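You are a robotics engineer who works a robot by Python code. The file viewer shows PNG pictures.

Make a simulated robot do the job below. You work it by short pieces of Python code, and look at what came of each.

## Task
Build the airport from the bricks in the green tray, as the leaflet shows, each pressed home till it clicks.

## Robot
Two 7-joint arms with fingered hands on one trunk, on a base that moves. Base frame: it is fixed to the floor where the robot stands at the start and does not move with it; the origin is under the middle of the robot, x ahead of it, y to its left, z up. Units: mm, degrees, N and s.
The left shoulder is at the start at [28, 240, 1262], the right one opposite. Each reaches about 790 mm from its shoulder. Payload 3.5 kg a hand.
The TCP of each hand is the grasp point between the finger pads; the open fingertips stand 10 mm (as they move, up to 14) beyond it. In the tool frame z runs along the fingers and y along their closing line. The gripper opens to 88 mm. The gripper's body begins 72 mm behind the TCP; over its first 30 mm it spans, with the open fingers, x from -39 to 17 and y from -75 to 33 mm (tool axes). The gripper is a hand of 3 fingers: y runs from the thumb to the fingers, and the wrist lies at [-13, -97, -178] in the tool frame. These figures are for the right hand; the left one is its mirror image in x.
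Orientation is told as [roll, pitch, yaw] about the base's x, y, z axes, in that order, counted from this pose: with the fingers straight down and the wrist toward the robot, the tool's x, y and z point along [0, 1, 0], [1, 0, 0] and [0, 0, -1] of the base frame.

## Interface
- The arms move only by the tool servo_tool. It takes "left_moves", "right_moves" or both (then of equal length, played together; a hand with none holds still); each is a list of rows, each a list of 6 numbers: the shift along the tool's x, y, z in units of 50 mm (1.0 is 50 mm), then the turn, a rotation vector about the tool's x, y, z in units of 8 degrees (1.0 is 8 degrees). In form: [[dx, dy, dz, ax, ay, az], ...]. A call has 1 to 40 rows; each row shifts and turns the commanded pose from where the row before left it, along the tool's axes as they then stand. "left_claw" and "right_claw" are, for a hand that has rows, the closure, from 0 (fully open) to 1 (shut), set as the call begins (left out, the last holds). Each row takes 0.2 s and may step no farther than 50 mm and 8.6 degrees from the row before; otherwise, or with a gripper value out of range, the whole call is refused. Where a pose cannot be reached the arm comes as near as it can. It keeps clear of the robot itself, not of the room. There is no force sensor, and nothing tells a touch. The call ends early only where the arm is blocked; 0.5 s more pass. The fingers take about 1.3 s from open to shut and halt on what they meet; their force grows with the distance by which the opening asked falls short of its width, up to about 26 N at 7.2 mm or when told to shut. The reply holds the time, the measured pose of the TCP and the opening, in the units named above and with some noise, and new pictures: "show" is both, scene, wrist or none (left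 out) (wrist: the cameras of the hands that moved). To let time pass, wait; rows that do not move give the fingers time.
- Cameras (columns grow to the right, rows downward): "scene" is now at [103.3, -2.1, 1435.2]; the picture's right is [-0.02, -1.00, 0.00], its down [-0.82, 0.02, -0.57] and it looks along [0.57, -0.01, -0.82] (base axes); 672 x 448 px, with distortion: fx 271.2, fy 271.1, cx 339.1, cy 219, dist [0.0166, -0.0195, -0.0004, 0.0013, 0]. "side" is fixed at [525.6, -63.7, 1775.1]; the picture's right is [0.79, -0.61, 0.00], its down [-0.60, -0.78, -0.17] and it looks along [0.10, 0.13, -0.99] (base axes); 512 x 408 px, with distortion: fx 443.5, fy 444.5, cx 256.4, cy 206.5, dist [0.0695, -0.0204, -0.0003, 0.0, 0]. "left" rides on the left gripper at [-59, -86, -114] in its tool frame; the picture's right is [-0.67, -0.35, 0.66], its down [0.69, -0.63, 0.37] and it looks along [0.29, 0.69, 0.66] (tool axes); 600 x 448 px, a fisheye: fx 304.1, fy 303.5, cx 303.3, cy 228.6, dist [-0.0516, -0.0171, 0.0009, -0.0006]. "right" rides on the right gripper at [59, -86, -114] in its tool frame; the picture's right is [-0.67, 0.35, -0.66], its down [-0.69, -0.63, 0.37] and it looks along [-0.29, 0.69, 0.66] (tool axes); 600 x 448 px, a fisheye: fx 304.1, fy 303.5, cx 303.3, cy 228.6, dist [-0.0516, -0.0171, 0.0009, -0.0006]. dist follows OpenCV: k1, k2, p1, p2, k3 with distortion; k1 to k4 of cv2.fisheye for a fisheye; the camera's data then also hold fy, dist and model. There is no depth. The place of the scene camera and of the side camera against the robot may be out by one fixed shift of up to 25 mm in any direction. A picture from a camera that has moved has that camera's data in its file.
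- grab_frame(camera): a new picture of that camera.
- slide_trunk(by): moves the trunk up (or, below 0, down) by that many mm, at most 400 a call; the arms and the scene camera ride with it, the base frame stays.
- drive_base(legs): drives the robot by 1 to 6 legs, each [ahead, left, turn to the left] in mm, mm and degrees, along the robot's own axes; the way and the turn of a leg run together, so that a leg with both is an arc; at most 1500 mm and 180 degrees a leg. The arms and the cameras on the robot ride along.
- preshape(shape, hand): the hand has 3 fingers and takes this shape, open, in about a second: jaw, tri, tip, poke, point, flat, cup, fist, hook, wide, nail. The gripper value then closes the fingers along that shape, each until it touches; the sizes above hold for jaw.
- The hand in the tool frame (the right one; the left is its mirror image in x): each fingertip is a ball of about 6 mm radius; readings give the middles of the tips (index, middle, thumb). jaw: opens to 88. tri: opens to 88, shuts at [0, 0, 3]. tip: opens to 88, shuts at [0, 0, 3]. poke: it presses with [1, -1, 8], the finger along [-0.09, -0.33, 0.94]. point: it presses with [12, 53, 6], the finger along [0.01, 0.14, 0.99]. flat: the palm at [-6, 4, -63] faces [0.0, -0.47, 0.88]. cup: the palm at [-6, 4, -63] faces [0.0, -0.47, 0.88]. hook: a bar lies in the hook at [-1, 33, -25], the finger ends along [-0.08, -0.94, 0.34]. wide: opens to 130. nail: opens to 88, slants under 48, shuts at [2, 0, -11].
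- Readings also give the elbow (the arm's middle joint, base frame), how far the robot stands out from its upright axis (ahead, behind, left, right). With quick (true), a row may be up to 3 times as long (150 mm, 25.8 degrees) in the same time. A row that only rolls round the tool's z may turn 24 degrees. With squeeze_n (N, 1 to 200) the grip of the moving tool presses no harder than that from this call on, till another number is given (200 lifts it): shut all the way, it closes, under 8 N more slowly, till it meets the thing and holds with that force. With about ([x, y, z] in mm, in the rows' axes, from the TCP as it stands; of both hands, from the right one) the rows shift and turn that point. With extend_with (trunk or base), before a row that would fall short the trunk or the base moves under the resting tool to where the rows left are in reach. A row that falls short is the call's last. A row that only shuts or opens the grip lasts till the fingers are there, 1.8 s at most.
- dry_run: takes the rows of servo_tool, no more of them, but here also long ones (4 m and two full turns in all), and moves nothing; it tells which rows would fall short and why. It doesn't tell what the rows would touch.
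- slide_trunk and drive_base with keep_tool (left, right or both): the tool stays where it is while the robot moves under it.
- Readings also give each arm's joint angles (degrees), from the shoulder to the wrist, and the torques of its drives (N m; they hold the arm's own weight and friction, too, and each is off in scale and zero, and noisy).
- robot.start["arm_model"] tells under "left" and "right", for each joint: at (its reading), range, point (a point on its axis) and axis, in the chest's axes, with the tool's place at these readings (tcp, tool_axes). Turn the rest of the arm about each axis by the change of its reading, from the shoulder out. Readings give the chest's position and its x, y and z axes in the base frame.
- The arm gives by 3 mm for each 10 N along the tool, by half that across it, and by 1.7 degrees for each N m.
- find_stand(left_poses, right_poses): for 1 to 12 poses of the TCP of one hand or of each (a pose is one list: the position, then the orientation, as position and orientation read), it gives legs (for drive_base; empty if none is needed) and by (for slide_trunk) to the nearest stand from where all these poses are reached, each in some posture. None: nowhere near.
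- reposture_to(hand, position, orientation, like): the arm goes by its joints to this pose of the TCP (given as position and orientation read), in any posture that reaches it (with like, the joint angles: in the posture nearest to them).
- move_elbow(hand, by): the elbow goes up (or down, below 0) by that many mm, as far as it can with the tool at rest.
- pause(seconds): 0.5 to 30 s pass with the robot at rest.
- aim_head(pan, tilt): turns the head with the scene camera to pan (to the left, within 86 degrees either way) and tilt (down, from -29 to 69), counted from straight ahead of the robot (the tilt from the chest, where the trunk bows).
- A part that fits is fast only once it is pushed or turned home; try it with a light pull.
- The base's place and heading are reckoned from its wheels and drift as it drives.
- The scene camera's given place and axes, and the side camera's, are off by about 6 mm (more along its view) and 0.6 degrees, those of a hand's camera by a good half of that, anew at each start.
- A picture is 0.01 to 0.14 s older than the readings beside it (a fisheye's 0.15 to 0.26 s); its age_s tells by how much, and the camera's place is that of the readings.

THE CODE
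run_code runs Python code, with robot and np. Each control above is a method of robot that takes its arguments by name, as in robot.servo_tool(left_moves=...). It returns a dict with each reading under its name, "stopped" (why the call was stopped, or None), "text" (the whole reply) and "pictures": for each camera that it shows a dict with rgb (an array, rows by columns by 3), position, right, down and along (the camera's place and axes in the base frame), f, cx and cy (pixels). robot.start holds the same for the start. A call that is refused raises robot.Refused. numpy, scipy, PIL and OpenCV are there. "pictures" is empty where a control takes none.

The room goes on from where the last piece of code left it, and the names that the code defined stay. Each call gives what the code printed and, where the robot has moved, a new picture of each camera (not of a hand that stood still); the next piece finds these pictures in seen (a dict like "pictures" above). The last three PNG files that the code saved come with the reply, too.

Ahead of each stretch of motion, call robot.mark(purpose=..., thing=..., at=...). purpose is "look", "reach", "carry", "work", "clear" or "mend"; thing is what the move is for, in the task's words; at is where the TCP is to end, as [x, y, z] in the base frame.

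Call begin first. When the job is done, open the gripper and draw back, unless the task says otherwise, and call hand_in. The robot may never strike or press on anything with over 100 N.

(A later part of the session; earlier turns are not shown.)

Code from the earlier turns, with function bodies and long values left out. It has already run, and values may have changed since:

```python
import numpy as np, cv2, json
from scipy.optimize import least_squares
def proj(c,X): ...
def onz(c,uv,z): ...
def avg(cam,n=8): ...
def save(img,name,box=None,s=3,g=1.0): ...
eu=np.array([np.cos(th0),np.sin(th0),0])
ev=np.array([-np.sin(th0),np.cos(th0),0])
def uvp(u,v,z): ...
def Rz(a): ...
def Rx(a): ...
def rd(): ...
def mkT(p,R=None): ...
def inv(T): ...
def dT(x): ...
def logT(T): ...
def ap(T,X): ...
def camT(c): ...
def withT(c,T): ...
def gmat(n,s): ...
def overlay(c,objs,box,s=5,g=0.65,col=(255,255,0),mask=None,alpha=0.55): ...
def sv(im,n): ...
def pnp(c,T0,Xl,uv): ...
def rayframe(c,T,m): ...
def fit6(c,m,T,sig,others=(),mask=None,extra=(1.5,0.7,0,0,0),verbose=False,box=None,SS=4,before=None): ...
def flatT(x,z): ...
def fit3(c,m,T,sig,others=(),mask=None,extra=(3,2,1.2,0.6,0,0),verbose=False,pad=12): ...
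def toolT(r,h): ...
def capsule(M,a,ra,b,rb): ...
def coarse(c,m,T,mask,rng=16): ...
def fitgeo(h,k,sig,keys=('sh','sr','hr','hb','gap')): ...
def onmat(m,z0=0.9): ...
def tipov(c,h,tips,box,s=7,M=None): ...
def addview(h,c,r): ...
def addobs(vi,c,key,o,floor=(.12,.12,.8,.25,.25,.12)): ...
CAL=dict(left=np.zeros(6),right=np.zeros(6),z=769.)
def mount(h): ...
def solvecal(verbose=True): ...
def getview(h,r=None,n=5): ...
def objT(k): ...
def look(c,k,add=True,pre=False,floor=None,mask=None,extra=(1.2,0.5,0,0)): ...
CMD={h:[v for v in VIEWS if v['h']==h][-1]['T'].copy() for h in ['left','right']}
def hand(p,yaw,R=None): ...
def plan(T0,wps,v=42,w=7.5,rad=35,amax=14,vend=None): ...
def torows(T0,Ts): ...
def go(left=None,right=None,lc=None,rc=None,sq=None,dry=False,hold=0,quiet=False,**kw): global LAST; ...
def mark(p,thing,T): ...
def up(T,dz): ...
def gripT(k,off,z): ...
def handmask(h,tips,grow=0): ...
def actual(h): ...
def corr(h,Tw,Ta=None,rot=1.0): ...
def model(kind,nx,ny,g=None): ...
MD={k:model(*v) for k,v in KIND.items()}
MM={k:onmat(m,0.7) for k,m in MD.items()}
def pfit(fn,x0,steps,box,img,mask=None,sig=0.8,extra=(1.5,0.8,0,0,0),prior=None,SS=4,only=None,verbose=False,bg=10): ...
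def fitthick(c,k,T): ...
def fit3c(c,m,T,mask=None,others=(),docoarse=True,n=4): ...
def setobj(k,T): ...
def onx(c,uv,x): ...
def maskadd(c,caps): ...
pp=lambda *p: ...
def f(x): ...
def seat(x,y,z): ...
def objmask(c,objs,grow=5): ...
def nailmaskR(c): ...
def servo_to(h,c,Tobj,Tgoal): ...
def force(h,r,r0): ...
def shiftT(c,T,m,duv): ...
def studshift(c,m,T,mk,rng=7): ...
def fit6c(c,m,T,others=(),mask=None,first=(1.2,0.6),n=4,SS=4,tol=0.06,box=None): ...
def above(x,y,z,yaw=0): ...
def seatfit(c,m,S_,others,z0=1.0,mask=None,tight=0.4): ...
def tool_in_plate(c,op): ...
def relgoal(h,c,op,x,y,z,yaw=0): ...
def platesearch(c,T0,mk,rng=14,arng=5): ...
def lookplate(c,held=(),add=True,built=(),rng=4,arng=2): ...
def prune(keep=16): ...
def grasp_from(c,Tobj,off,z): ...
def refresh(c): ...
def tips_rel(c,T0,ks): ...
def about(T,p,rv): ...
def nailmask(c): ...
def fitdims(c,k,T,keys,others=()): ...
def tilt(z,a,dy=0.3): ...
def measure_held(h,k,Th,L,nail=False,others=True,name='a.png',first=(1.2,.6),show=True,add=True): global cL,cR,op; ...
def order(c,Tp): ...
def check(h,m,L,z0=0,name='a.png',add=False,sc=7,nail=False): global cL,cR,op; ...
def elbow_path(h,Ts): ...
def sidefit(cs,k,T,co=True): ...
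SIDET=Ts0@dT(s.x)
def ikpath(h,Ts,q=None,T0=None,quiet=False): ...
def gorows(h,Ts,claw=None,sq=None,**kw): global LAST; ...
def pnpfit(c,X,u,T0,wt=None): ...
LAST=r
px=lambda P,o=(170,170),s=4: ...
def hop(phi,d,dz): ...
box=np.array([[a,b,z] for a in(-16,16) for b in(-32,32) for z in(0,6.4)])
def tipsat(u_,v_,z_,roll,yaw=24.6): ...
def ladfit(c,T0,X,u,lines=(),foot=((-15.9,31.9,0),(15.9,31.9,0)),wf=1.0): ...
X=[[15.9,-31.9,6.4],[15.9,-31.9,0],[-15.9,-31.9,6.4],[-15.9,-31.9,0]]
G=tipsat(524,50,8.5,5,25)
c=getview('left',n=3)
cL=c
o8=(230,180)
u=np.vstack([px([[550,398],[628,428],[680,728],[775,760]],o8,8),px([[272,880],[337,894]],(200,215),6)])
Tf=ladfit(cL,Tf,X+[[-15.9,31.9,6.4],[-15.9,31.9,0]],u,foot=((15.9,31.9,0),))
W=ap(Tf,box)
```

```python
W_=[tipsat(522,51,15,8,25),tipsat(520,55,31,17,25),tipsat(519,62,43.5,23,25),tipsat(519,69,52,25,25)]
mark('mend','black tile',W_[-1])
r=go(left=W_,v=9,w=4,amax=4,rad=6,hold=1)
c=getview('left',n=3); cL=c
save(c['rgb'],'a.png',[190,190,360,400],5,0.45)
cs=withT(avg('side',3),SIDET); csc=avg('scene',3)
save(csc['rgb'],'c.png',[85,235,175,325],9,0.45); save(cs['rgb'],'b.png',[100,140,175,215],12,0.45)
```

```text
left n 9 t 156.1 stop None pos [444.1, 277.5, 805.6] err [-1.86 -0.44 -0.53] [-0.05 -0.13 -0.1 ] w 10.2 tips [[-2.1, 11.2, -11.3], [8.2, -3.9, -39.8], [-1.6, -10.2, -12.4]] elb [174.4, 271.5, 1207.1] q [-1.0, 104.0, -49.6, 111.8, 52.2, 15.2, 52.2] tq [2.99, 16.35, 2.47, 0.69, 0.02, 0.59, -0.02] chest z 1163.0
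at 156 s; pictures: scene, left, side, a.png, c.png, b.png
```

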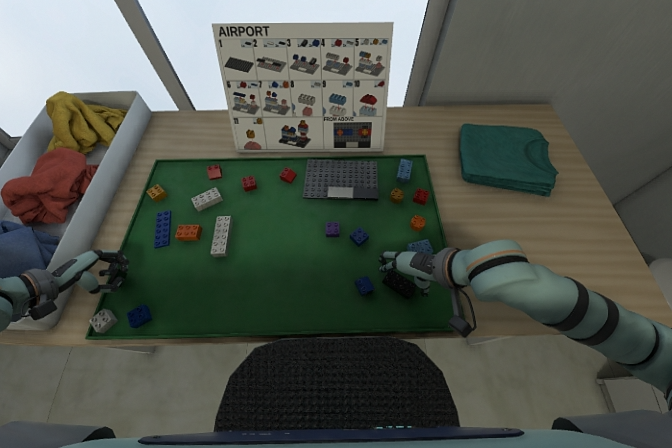

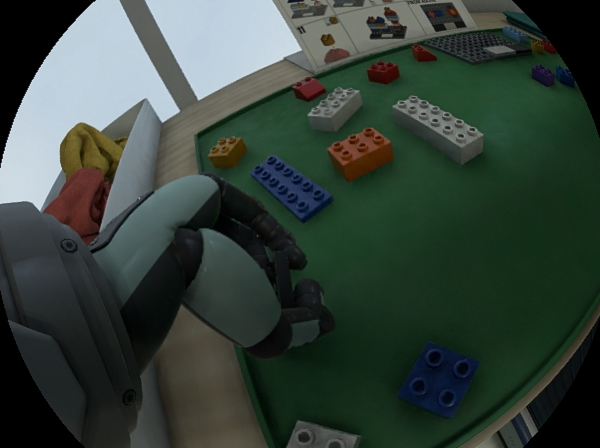

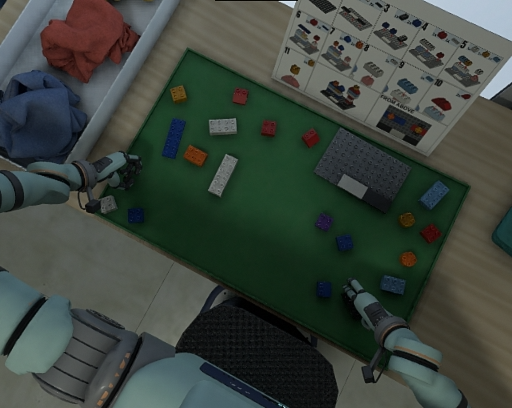

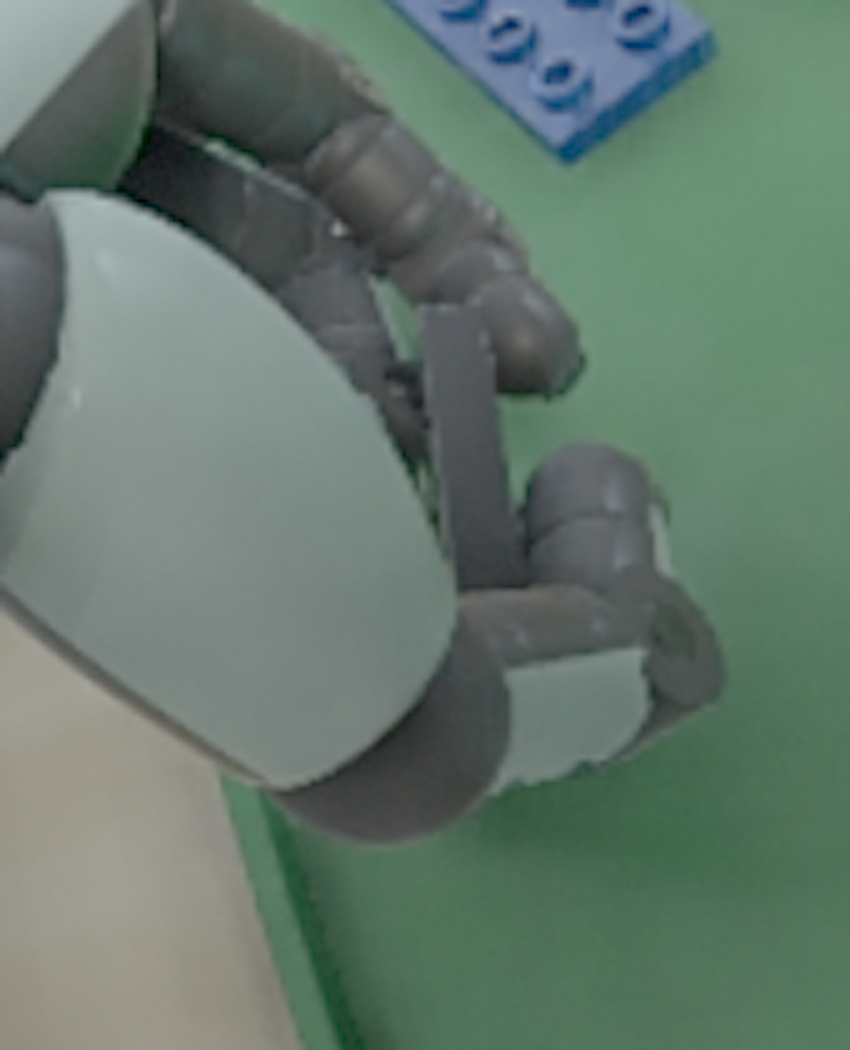

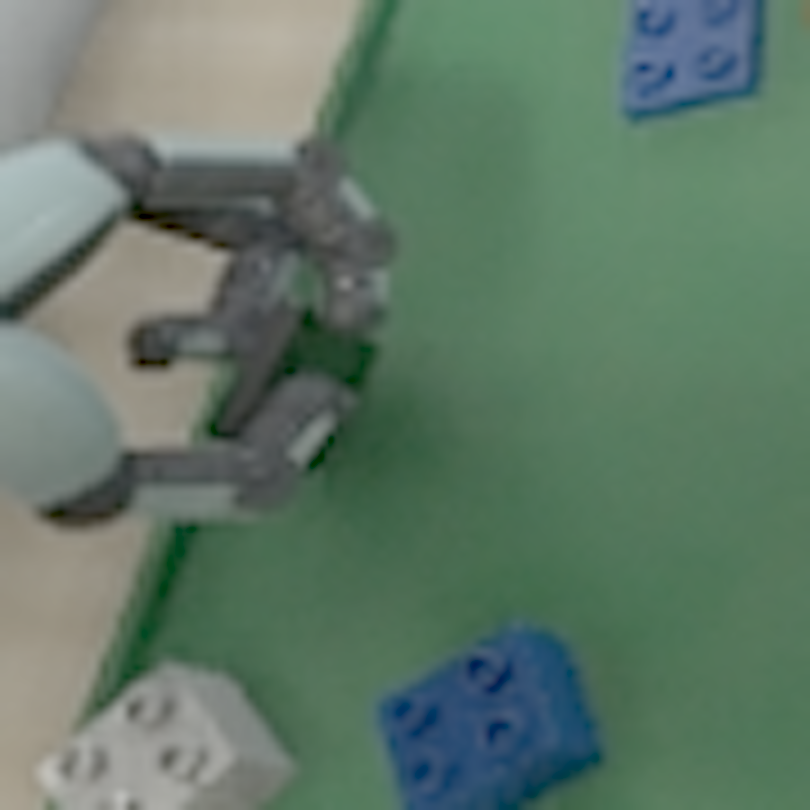

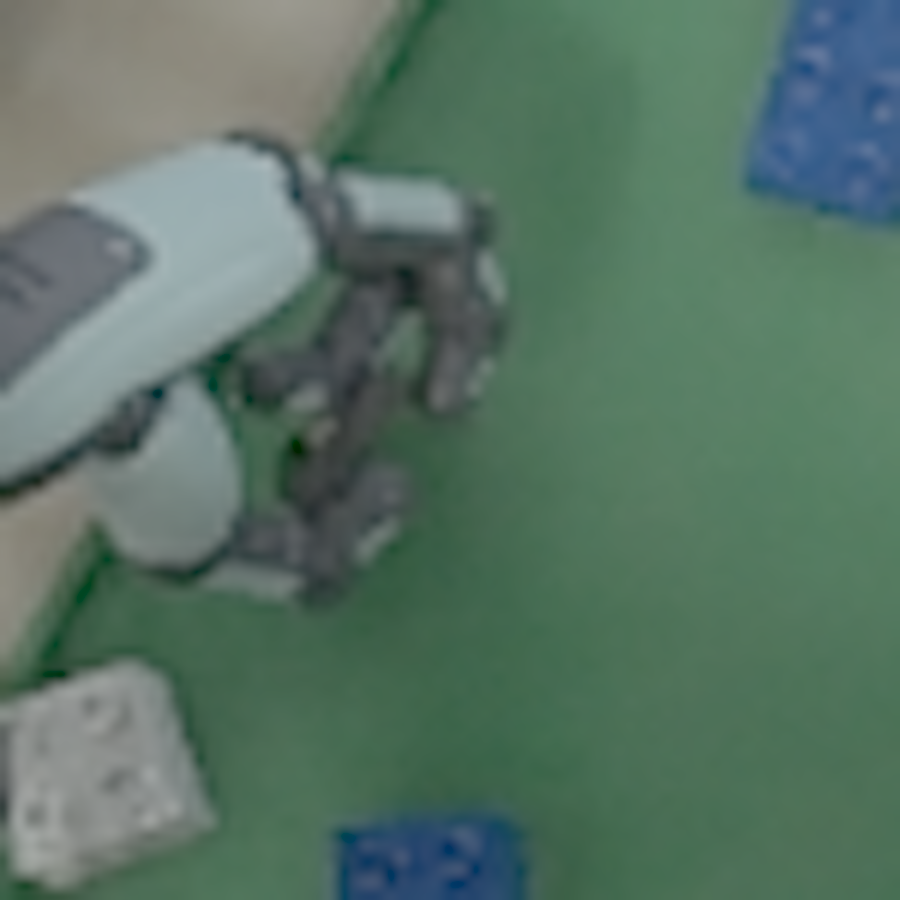

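```python
W_=[tipsat(516,80,56,25,25),tipsat(515,93,57.5,25,25),tipsat(515,103,60,25,25),tipsat(517,105,74,20,25)]
mark('mend','black tile',W_[-1])
r=go(left=W_,v=8,w=4,amax=4,rad=4,hold=3)
c=getview('left',n=3); cL=c
save(c['rgb'],'a.png',[150,190,400,440],4,0.45)
cs=withT(avg('side',3),SIDET); csc=avg('scene',3)
save(csc['rgb'],'c.png',[70,235,160,325],9,0.45); save(cs['rgb'],'b.png',[85,135,160,210],12,0.45)
```

```text
left n 11 t 158.4 stop None pos [426.3, 309.8, 826.1] err [-2.41 -1.   -1.83] [ 0.08 -0.18  0.  ] w 10.3 tips [[-2.1, 11.2, -11.3], [8.2, -3.9, -39.8], [-1.6, -10.2, -12.4]] elb [182.0, 269.7, 1241.8] q [-0.1, 110.6, -52.0, 111.2, 51.2, 18.1, 52.8] tq [3.35, 15.52, 2.22, -0.75, -0.05, 0.61, -0.01] chest z 1163.0
at 158 s; pictures: scene, left, side, a.png, c.png, b.png
```

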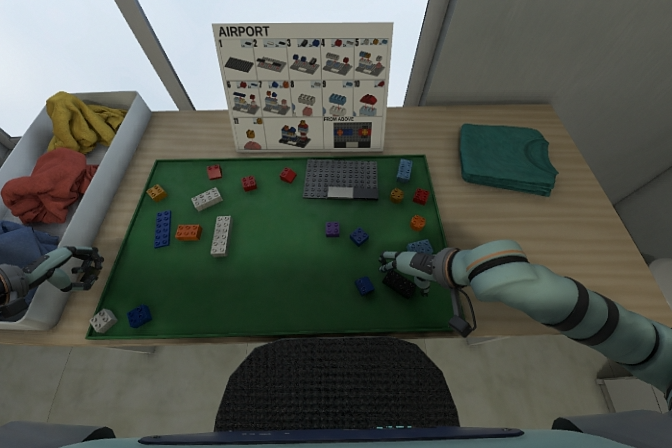

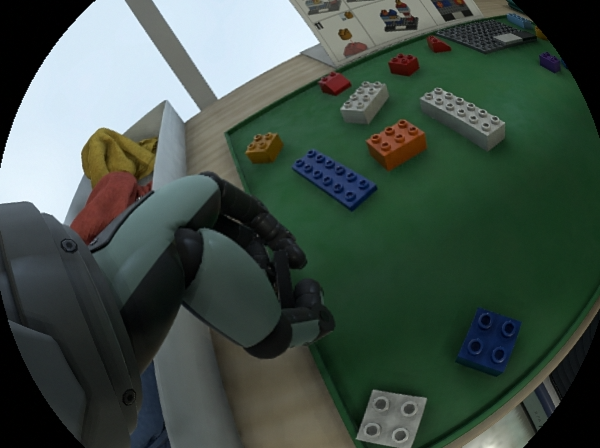

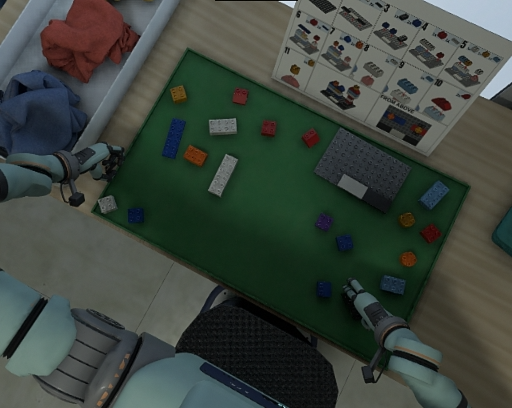

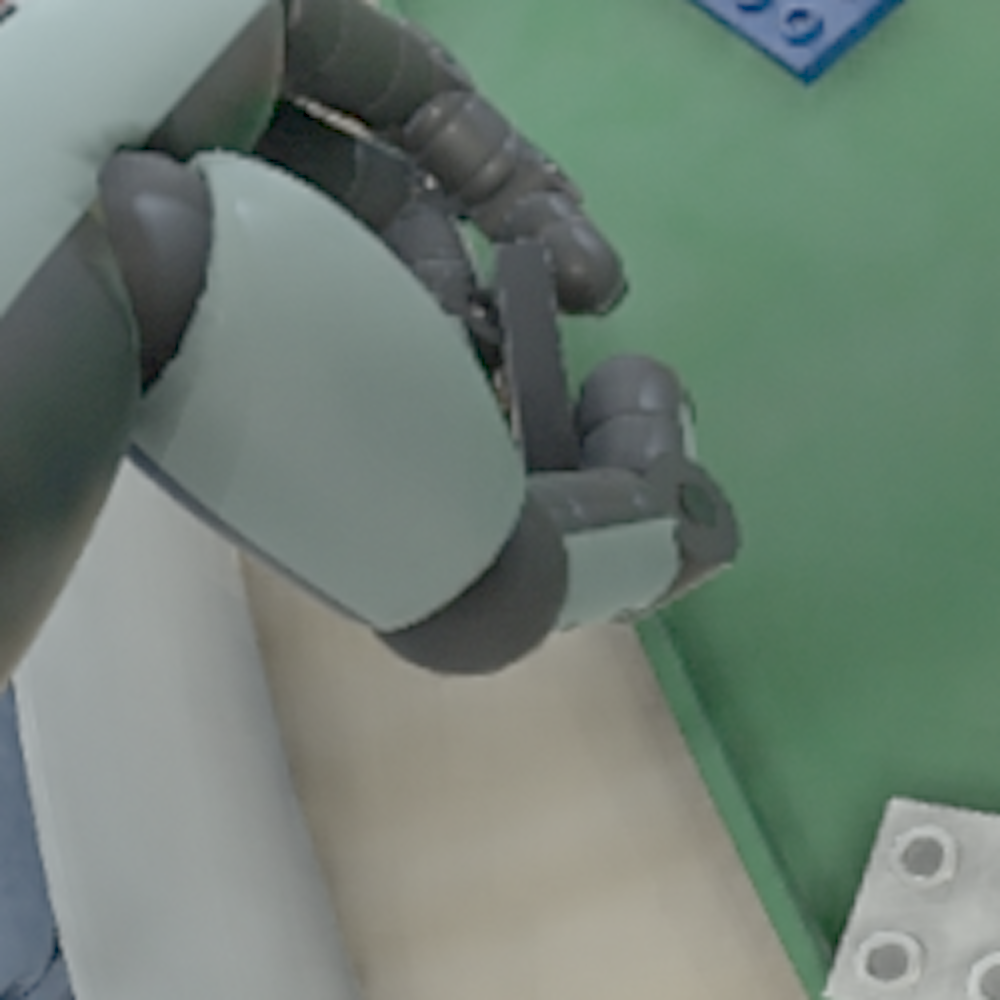

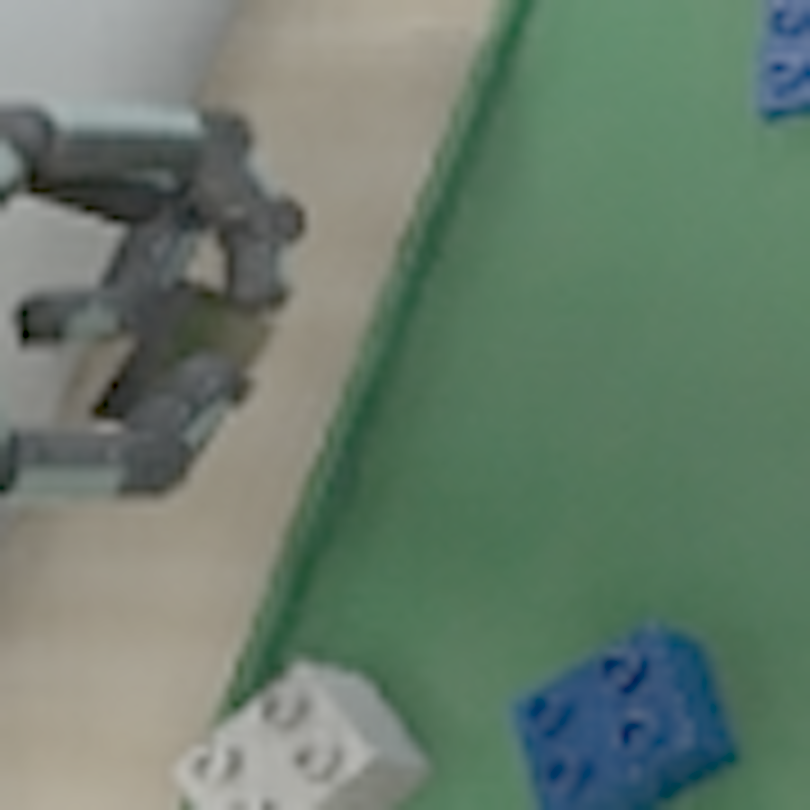

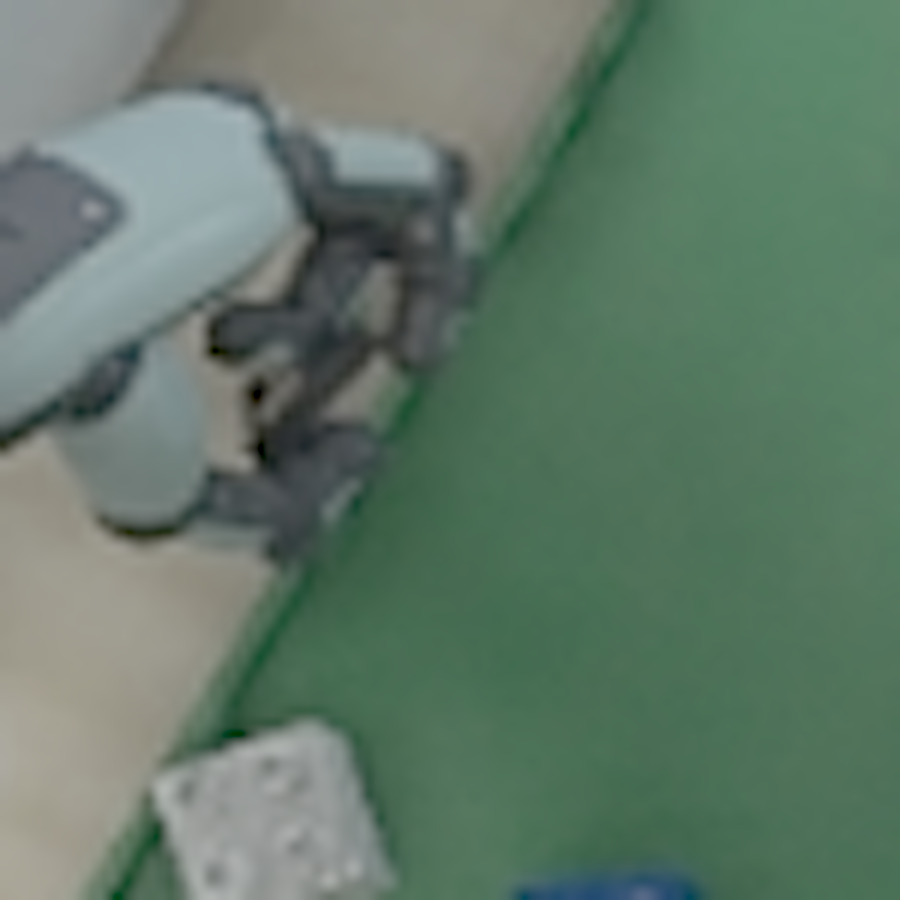

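```python
csc=avg('scene',8); PTS=[]
for k in ['w22','blueL','blueplate','or23','yel22','w24','w26','redA','slopeB','purple','blueR','bslope','oround','yround','redB']:
    T=coarse(csc,MM[k],objT(k),None,rng=7); o=fit3(csc,MM[k],T,.7,extra=(1.5,.7,0,0),pad=6); o=fit3(csc,MM[k],o['T'],.7,extra=(0,0),pad=5)
    PTS.append((ap(objT(k),[0,0,MM[k]['h']*.8]),proj(csc,ap(o['T'],[0,0,MM[k]['h']*.8]))[0]))
P3=np.array([p[0] for p in PTS]); P2=np.array([p[1] for p in PTS]); Ts0=camT(csc)
s=least_squares(lambda x:np.r_[((proj(withT(csc,Ts0@dT(x)),P3)-P2)/.3).ravel(),x/np.array([15,15,15,.6,.6,.6])],np.zeros(6),loss='soft_l1')
SCX=s.x; print(s.x,(s.fun[:-6]*.3).round(1))
def scene(n=4):
    c=avg('scene',n); return withT(c,camT(c)@dT(SCX))
csc=scene(8); c=getview('left',n=6); cL=c; cs=withT(avg('side',6),SIDET)
print('tips scene px',(proj(csc,ap(c['tool'],LAST['left_fingertips']))-[70,235]+.5)*9)
def segd(cam,T,a,b,q):
    P=proj(cam,ap(T,np.linspace(a,b,200))); i=np.argmin(np.linalg.norm(P-q,axis=1)); i=min(max(i,1),198); t=P[i+1]-P[i-1]; t/=np.linalg.norm(t); return t[0]*(q-P[i])[1]-t[1]*(q-P[i])[0]
oh=(150,190); os_=(70,235)
T0=mkT(uvp(505,120,CAL['z']+48),Rz(12)@Rx(-70))
def f(x):
    T=T0@dT(x)
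    return np.r_[(proj(c,ap(T,np.array([[15.9,-31.9,0],[15.9,-31.9,6.4]])))-px([[547,238],[497,243]],oh,4)).ravel(),
      segd(c,T,[16,-31.9,0],[-16,-31.9,0],px([580,466],oh,4)),segd(c,T,[16,-31.9,6.4],[-16,-31.9,6.4],px([527,468],oh,4)),
      (proj(csc,ap(T,np.array([[-15.9,-31.9,6.4],[15.9,-31.9,0],[15.9,31.9,0]])))-px([[93,413],[195,287],[277,325]],os_,9)).ravel()*1.5]
s=least_squares(f,np.zeros(6)); Tf=T0@dT(s.x); print(s.fun.round(1))
W=ap(Tf,box); print(np.c_[box,W@eu,W@ev,W[:,2]-CAL['z']].round(1)); print('angle',np.degrees(np.arcsin(-Tf[2,1])))
print('tips in tile',ap(inv(Tf)@cL['tool'],LAST['left_fingertips'])); print('normal uvz',[-Tf[:3,2]@eu,-Tf[:3,2]@ev,-Tf[2,2]])
sv(overlay(cL,[(MD['btileL'],Tf)],[200,215,350,380],6,alpha=.35,g=.5),'a.png'); sv(overlay(csc,[(MD['btileL'],Tf)],[60,235,130,305],12,alpha=.35,g=.5),'c.png'); sv(overlay(cs,[(MD['btileL'],Tf)],[85,135,145,195],13,alpha=.35,g=.5),'b.png')
```

```text
[  1.22   0.47 -19.91   0.15  -0.01   0.08] [ 9.8 11.1 -0.7 -0.1  0.1 -0.2  0.1 -0.3 -0.2  0.1 -0.3 -0.1 -0.1 -0.1  0.1  0.1  0.4  0.2  0.3  0.   0.   0.1 -1.2 -0.1  0.1 -0.1 -0.1 -0.   0.   0.1]
tips scene px [[252.29 284.7 ]
 [ 47.54 316.31]
 [205.37 378.87]]
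[ 0.2  0.5 -0.7 -0.   1.3 -0.5 -2.   0.4  1.7 -1.1  0.2 -0.5]
[[-16.  -32.    0.  493.6 113.2  80.9]
 [-16.  -32.    6.4 494.7 118.6  84.1]
 [-16.   32.    0.  504.2 143.6  25.6]
 [-16.   32.    6.4 505.3 149.   28.8]
 [ 16.  -32.    0.  524.7 105.8  82.8]
 [ 16.  -32.    6.4 525.8 111.2  86. ]
 [ 16.   32.    0.  535.2 136.2  27.5]
 [ 16.   32.    6.4 536.3 141.6  30.7]]
angle 59.81707649280431
tips in tile [[ 18.51 -21.54  -5.11]
 [  0.53 -34.92  20.27]
 [ -2.39 -25.43  -7.8 ]]
normal uvz [np.float64(-0.17222457699240254), np.float64(-0.8491093308984499), np.float64(-0.4993516188628759)]
at 158 s; pictures: a.png, c.png, b.png
```

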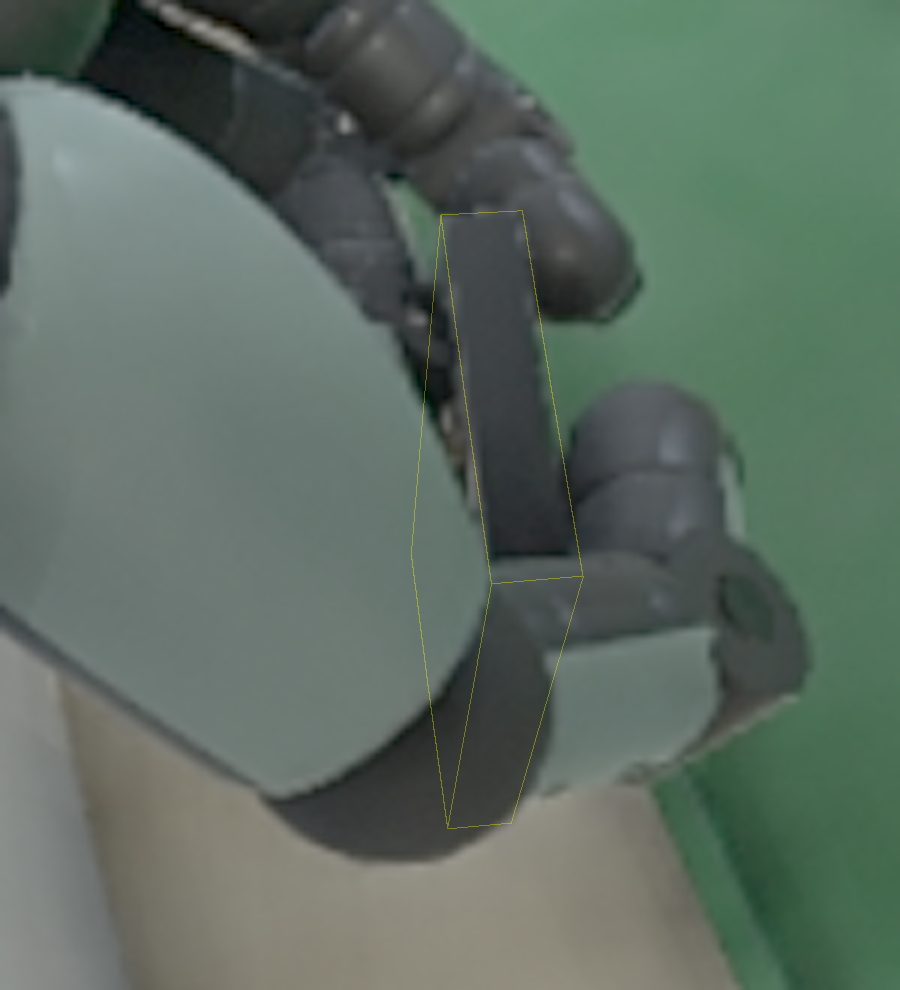

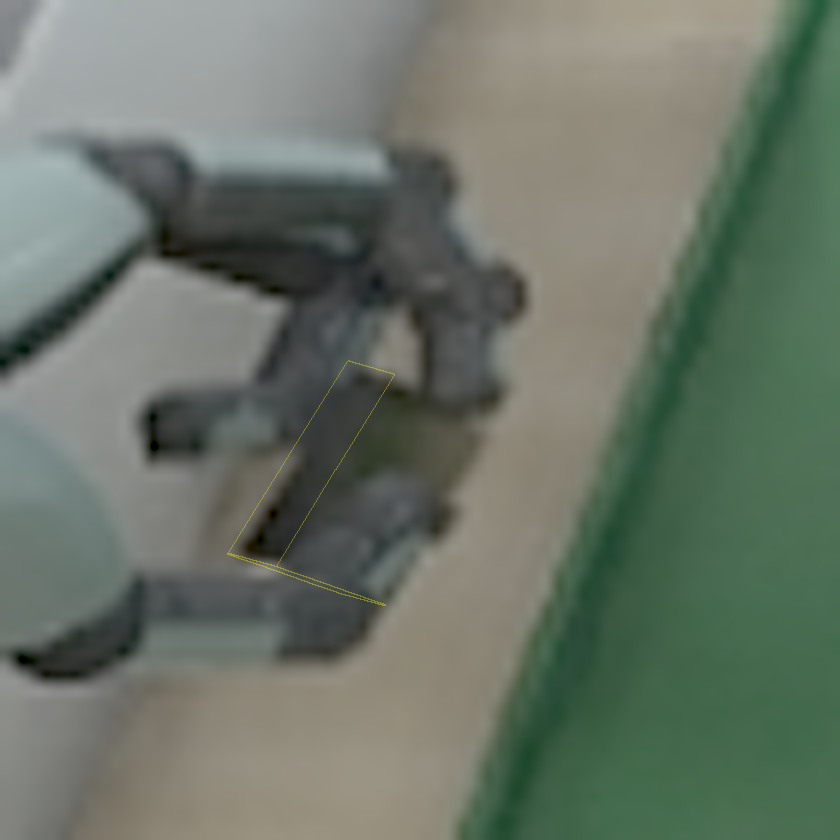

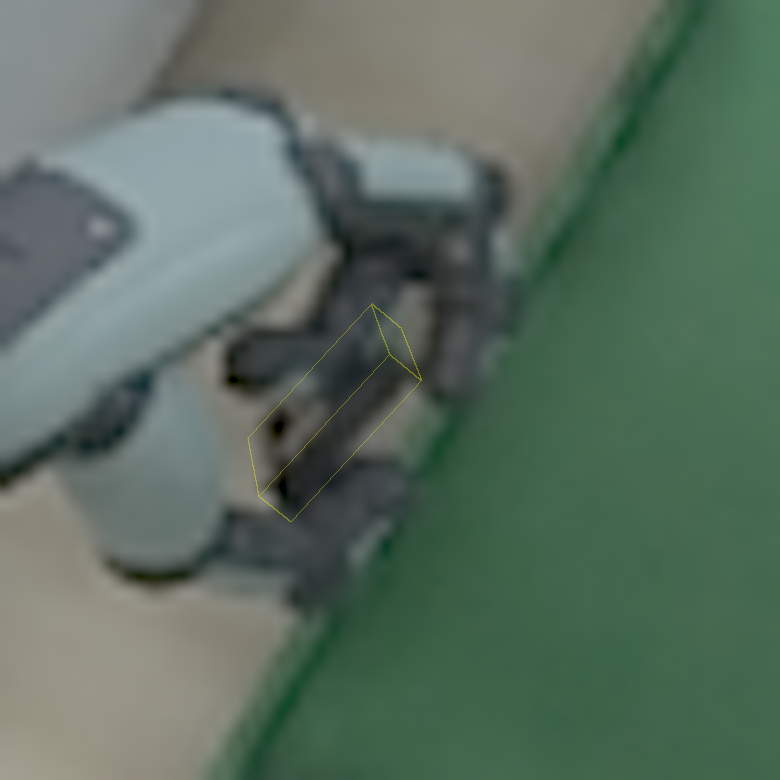

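```python
FL=dT([0,0,6.4,180,0,0])
ThL=inv(cL['tool'])@Tf@FL   # top-up tile frame in the left tool
def meet(u_,v_,z_,th=65,yaw=24.6):
    Tu=mkT(uvp(u_,v_,CAL['z']+z_),Rz(yaw)@Rx(180-th)); return Tu,Tu@inv(ThL),Tu@hand([0,-5,3.2],0)
for u_,v_,z_ in [(580,-260,170),(620,-260,170),(620,-300,190),(560,-220,170)]:
    Tu,GL,GR=meet(u_,v_,z_); print(u_,v_,z_,'left z axis',GL[:3,2].round(2),'left y',GL[:3,1].round(2))
    ikpath('left',[GL]); ikpath('right',[up(CMD['right'],60),GR@dT([0,0,-50,0,0,0]),GR])
Tu,GL,GR=meet(600,-260,175)
GRh=GR@dT([0,0,-45,0,0,0])
r=go(left=[GL],right=[up(CMD['right'],70),GRh],dry=True)
```

```text
580 -260 170 left z axis [ 0.2  -0.36 -0.91] left y [ 0.78  0.62 -0.07]
left q [ 125.   40. -144.  141.  161.   67.   -6.] e 40.9 max 40.9 elbow uvz [ 533.  -72. 1324.] wrist [ 481. -190. 1067.]
right q [ -8. -20. -18.  96. 113. -50.   2.] e 0.2 max 8.9 elbow uvz [ 208. -490.  882.] wrist [ 483. -417.  844.]
620 -260 170 left z axis [ 0.2  -0.36 -0.91] left y [ 0.78  0.62 -0.07]
left q [ 125.   43. -144.  137.  161.   63.   -5.] e 44.5 max 44.5 elbow uvz [ 530.  -59. 1324.] wrist [ 505. -185. 1067.]
right q [  1. -20. -14.  90. 114. -49.   3.] e 0.2 max 8.3 elbow uvz [ 248. -491.  878.] wrist [ 523. -417.  844.]
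620 -300 190 left z axis [ 0.2  -0.36 -0.91] left y [ 0.78  0.62 -0.07]
left q [ 131.   36. -144.  135.  161.   60.    5.] e 55.6 max 55.6 elbow uvz [ 525. -102. 1347.] wrist [ 511. -211. 1081.]
right q [ -2. -20.  -9.  99. 108. -55.  15.] e 0.1 max 8.6 elbow uvz [ 238. -493.  877.] wrist [ 523. -457.  864.]
560 -220 170 left z axis [ 0.2  -0.36 -0.91] left y [ 0.78  0.62 -0.07]
left q [-63. 144.  41. 141. 161.  48. -22.] e 59.1 max 59.1 elbow uvz [ 432.   77. 1282.] wrist [ 462. -112. 1068.]
right q [-10. -20. -26.  94. 116. -43.  -7.] e 0.0 max 9.2 elbow uvz [ 201. -486.  884.] wrist [ 463. -377.  844.]
right hand would fall short: row 3 (row 3: joint 4 at its end (1 is at the shoulder); short by 14.0 mm and 1.0 degrees; another posture of the arm reaches the last pose; with extend_with the robot looks for a place from which the rows are in reach)
left fingertips at the last pose, as now bent (base frame): [[676.0, 2.0, 956.0], [654.0, 11.0, 979.0], [659.0, -11.0, 958.0]]
right fingertips at the last pose, as now bent (base frame): [[710.0, -6.0, 925.0], [710.0, 0.0, 912.0], [625.0, -45.0, 919.0]]
at 158 s; pictures: scene, side
```

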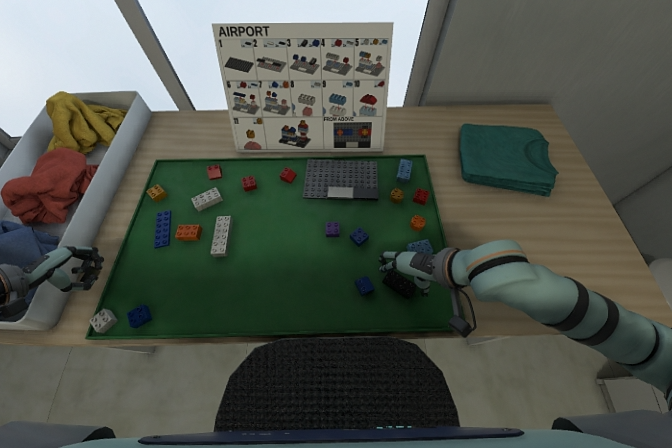

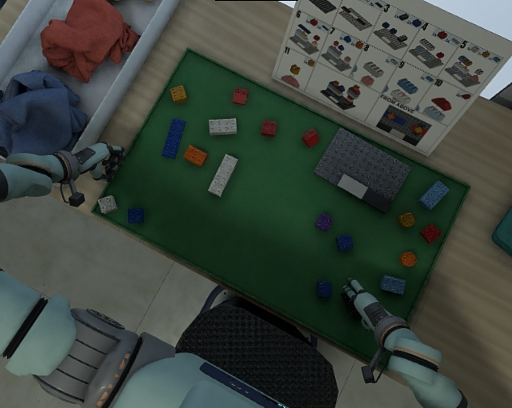

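```python
def hull(h):
    s=1 if h=='right' else -1
    P=[[x*s,y,z,0] for x in(-39,17) for y in(-75,33) for z in(-72,-102)]+[[x*s,y,9,0] for x in(-16,12) for y in(-57,57)]+[[-13*s,-97,-178,48],[59*s,-86,-114,22]]
    return np.array(P,float)
def minz(h,wps,T0=None,**kw):
    H=hull(h); return np.array([(ap(T,H[:,:3])[:,2]-H[:,3]).min()-CAL['z'] for T in plan(CMD[h] if T0 is None else T0,wps,**kw)]).round()
for u_,v_,z_ in [(650,-330,175),(620,-340,175)]:
    Tu,GL,GR=meet(u_,v_,z_); GRh=GR@dT([0,0,-45,0,0,0])
    A=up(CMD['right'],45); A[:3,3]+=eu*55
    AL=CMD['left'].copy(); AL[:3,3]+=-ev*170+eu*5+[0,0,10]
    print(minz('right',[A,GRh])); ikpath('right',[A,GRh,GR])
    r=go(left=[AL,GL],right=[A,GRh,GR],dry=True)
```

```text
[43. 58. 76. 81. 80. 80. 80. 81. 82. 84. 87. 91. 95. 87. 72. 57. 44. 32. 22. 17. 15.]
right q [  8.   1. -19.  93. 133. -37.  -2.] e 0.1 max 0.1 elbow uvz [ 287. -594.  859.] wrist [ 553. -487.  849.]
every row is in reach
left fingertips at the last pose, as now bent (base frame): [[751.0, -41.0, 956.0], [728.0, -32.0, 979.0], [733.0, -54.0, 959.0]]
right fingertips at the last pose, as now bent (base frame): [[768.0, -12.0, 944.0], [767.0, -6.0, 931.0], [683.0, -50.0, 938.0]]
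[43. 58. 76. 81. 80. 80. 80. 81. 82. 84. 87. 91. 95. 87. 72. 57. 44. 32. 22. 17. 15.]
right q [  3.   3. -21.  99. 133. -36.  -2.] e 0.2 max 0.2 elbow uvz [ 258. -606.  857.] wrist [ 523. -497.  849.]
every row is in reach
left fingertips at the last pose, as now bent (base frame): [[728.0, -63.0, 956.0], [705.0, -54.0, 980.0], [710.0, -76.0, 959.0]]
right fingertips at the last pose, as now bent (base frame): [[745.0, -33.0, 944.0], [744.0, -27.0, 931.0], [660.0, -72.0, 938.0]]
at 158 s; pictures: scene, side
```

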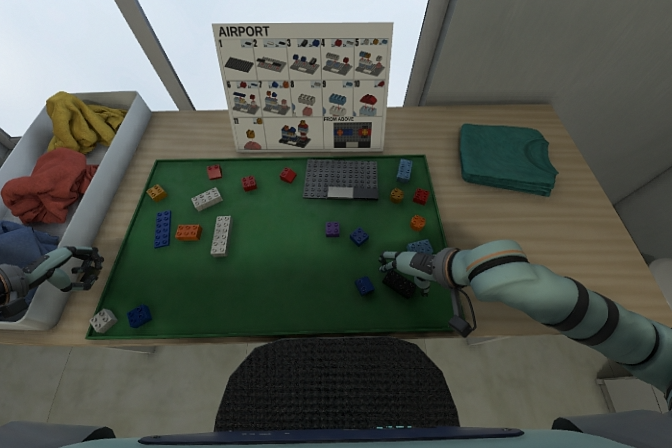

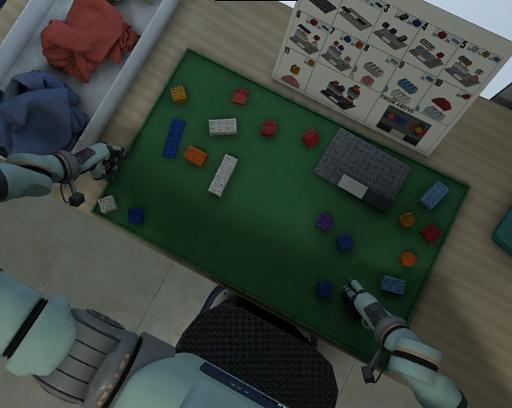

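```python
Tu,GL,GR=meet(620,-335,215,th=63); GRh=GR@dT([0,0,-45,0,0,0])
AL=CMD['left'].copy(); AL[:3,3]+=-ev*290+eu*10+[0,0,8]
mark('mend','black tile',GL)
r=go(left=[AL,GL],v=30,amax=6,rad=60)
c=getview('left',n=3); cL=c
save(c['rgb'],'a.png',[150,190,400,440],4,0.45)
```

```text
left n 23 t 165.0 stop None pos [717.2, -67.9, 984.3] err [-3.23 -1.69 -0.24] [ 0.18 -0.22 -0.13] w 10.3 tips [[-2.1, 11.2, -11.3], [8.2, -3.9, -39.8], [-1.6, -10.2, -12.4]] elb [473.8, 98.1, 947.7] q [46.6, 12.1, -34.6, 127.4, 79.9, -155.5, 145.4] tq [10.11, 0.01, 2.08, 3.63, -0.23, -0.08, -0.01] chest z 1164.8
at 165 s; pictures: scene, left, side, a.png
```

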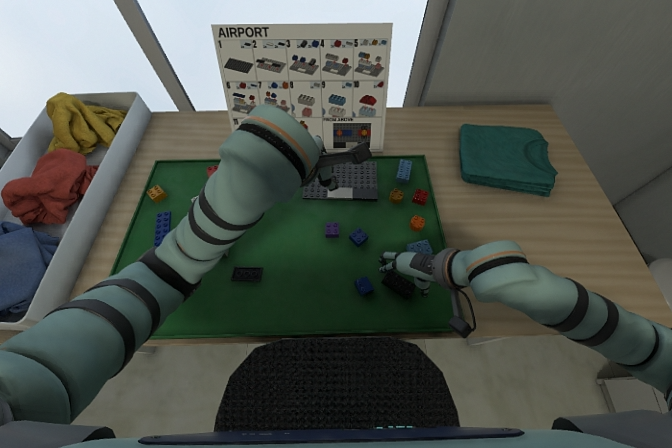

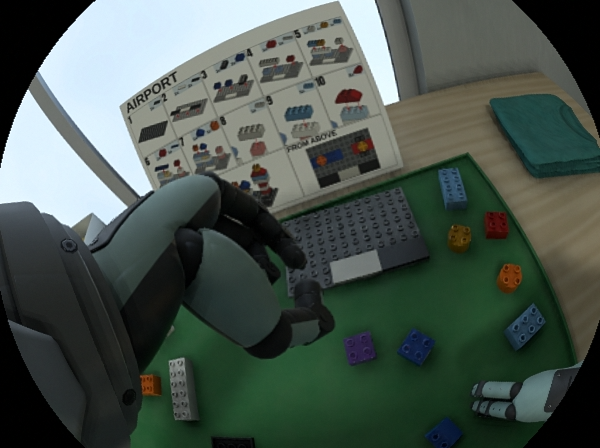

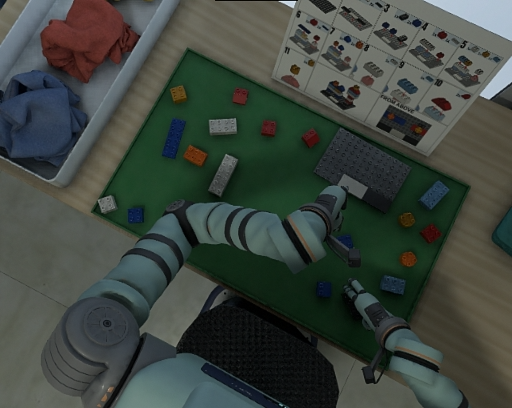

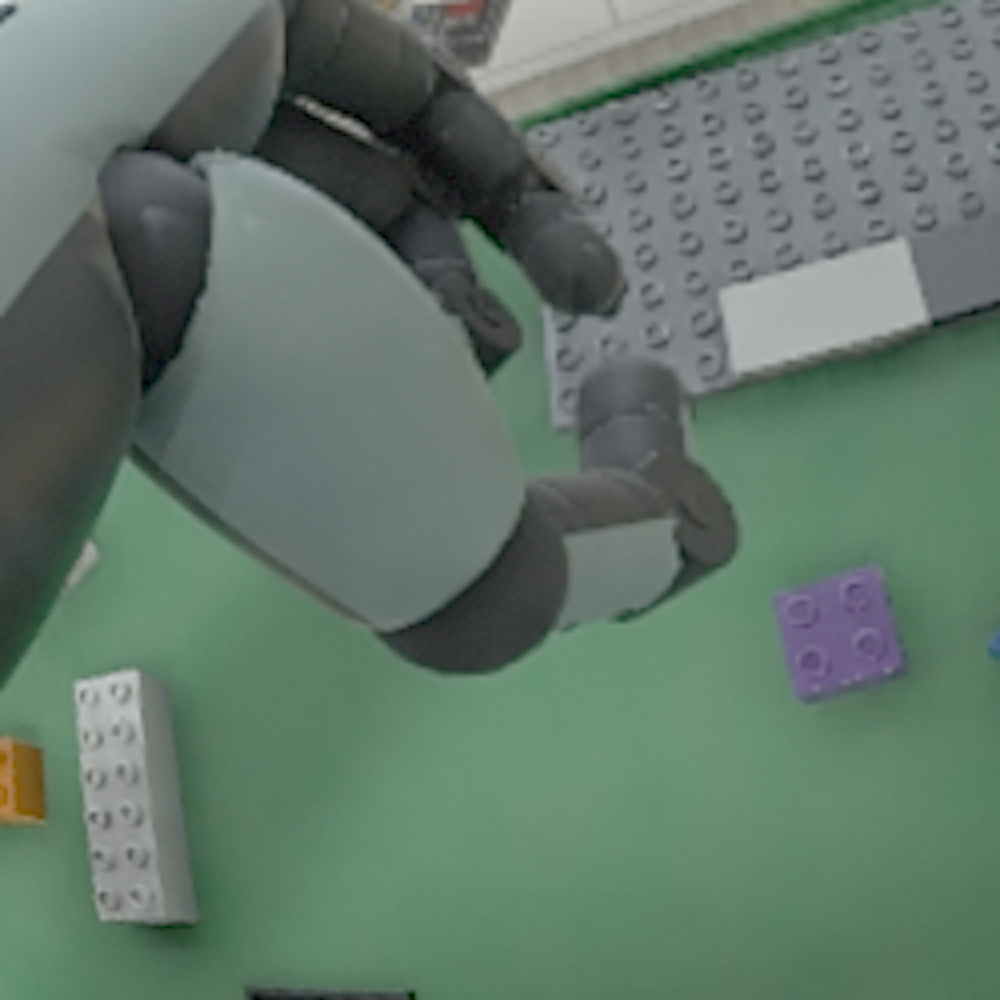

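```python
csc=scene(8)
q=onz(csc,np.array([[247.,274.]]),CAL['z']+5)[0]
T=flatT([q[0],q[1],24],CAL['z']); T=coarse(csc,MM['btileL'],T,None,rng=6); o=fit3(csc,MM['btileL'],T,.7,extra=(1.5,.7,0,0),pad=6); Tt=o['T']
print(logT(Tt),Tt[:3,3]@eu,Tt[:3,3]@ev)
sv(overlay(csc,[(MD['btileL'],Tt)],[205,240,285,300],12,alpha=.25,g=.45),'c.png')
c=getview('left',n=6); save(c['rgb'],'a.png',[150,340,300,448],7,0.45)
T26=objT('w26'); W=ap(T26,[[16,48,0],[16,-48,0],[-16,48,0],[-16,-48,0]]); print(np.c_[W@eu,W@ev].round(1))
```

```text
[552.28  68.55 766.06   0.     0.    22.27] 530.6868278093305 -167.57712014179285
[[ 671.6 -109.6]
 [ 575.7 -114.7]
 [ 669.9  -77.6]
 [ 574.   -82.7]]
at 165 s; pictures: c.png, a.png
```

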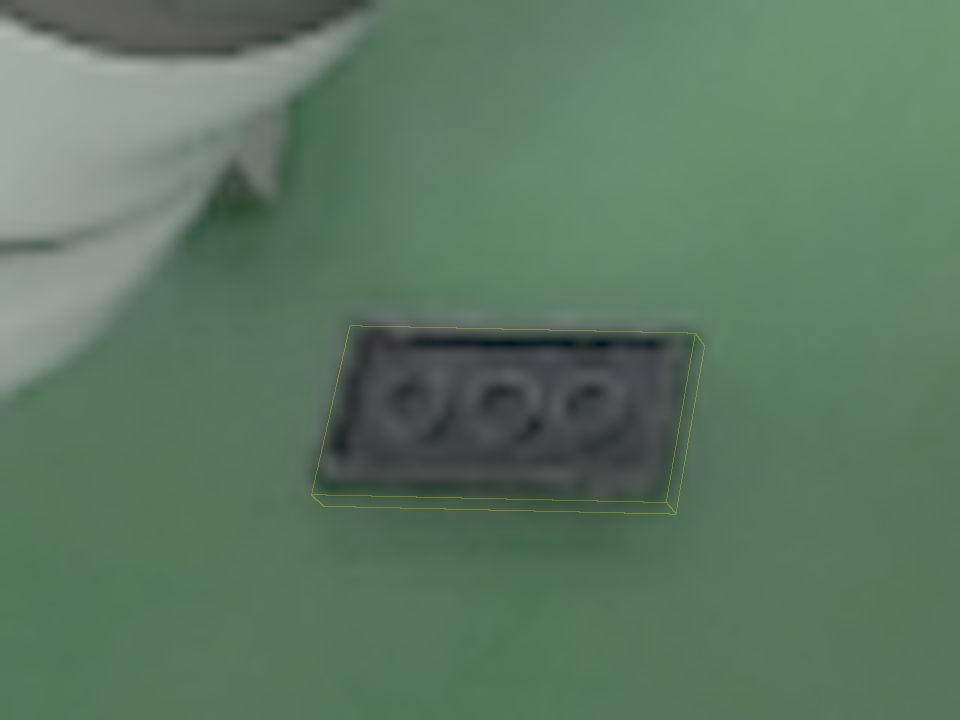

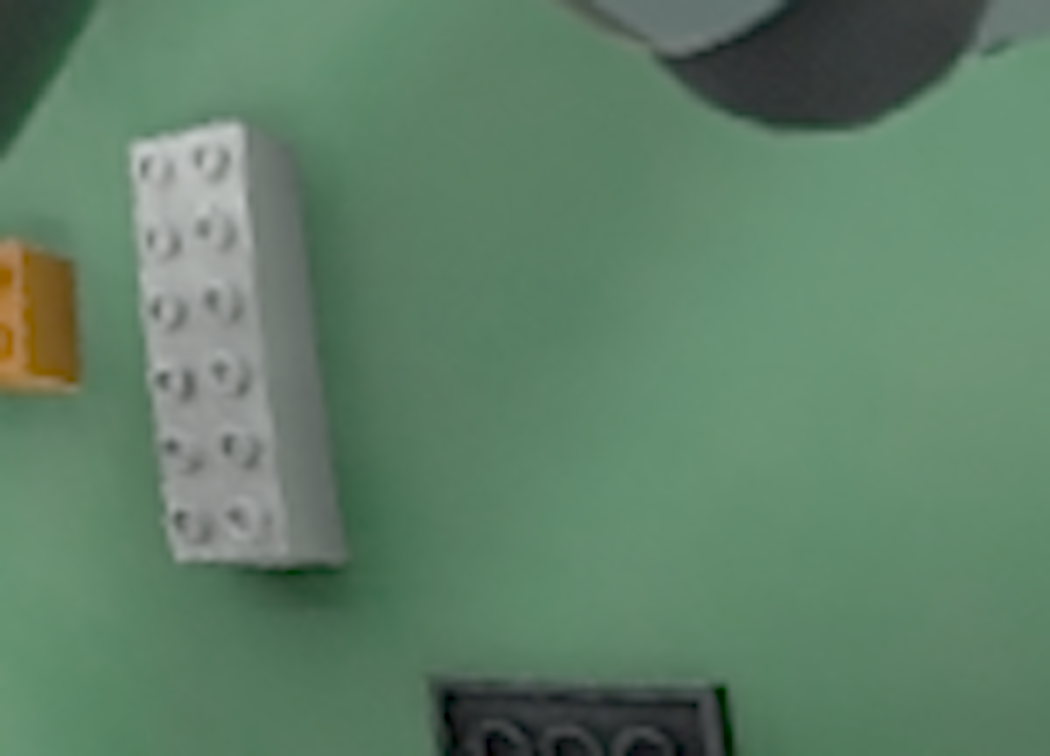

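```python
Tt=flatT([*uvp(532.5,-167.6,0)[:2],22.3],CAL['z'])
G=Tt@hand([0.3,3.5,6],0); G[:3,3]+=[2.0,2.0,-1.0]
r=go(left=[up(G,50),G],dry=True)
mark('mend','black tile',G)
r=go(left=[up(G,50),G],lc=0.555,sq=10,vend=7)
c=getview('left'); cL=c
sv(overlay(c,[(MD['btileL'],Tt)],[200,150,440,390],4,alpha=.3,g=.5),'a.png')
```

```text
every row is in reach
left fingertips at the last pose, as now bent (base frame): [[564.0, 75.0, 782.0], [547.0, 79.0, 811.0], [544.0, 67.0, 783.0]]
left n 12 t 168.2 stop None pos [553.8, 75.5, 771.9] err [-1.09  0.87  0.84] [-0.37 -0.15  0.  ] w 39.7 tips [[-0.8, 26.8, -10.5], [8.2, -3.9, -39.8], [-0.5, -25.8, -12.3]] elb [223.0, 219.8, 966.6] q [11.4, 53.4, -47.7, 134.7, 28.9, -89.2, 92.7] tq [4.39, 7.78, 2.26, 6.05, -0.29, 0.1, -0.01] chest z 1164.1
at 168 s; pictures: scene, left, side, a.png
```

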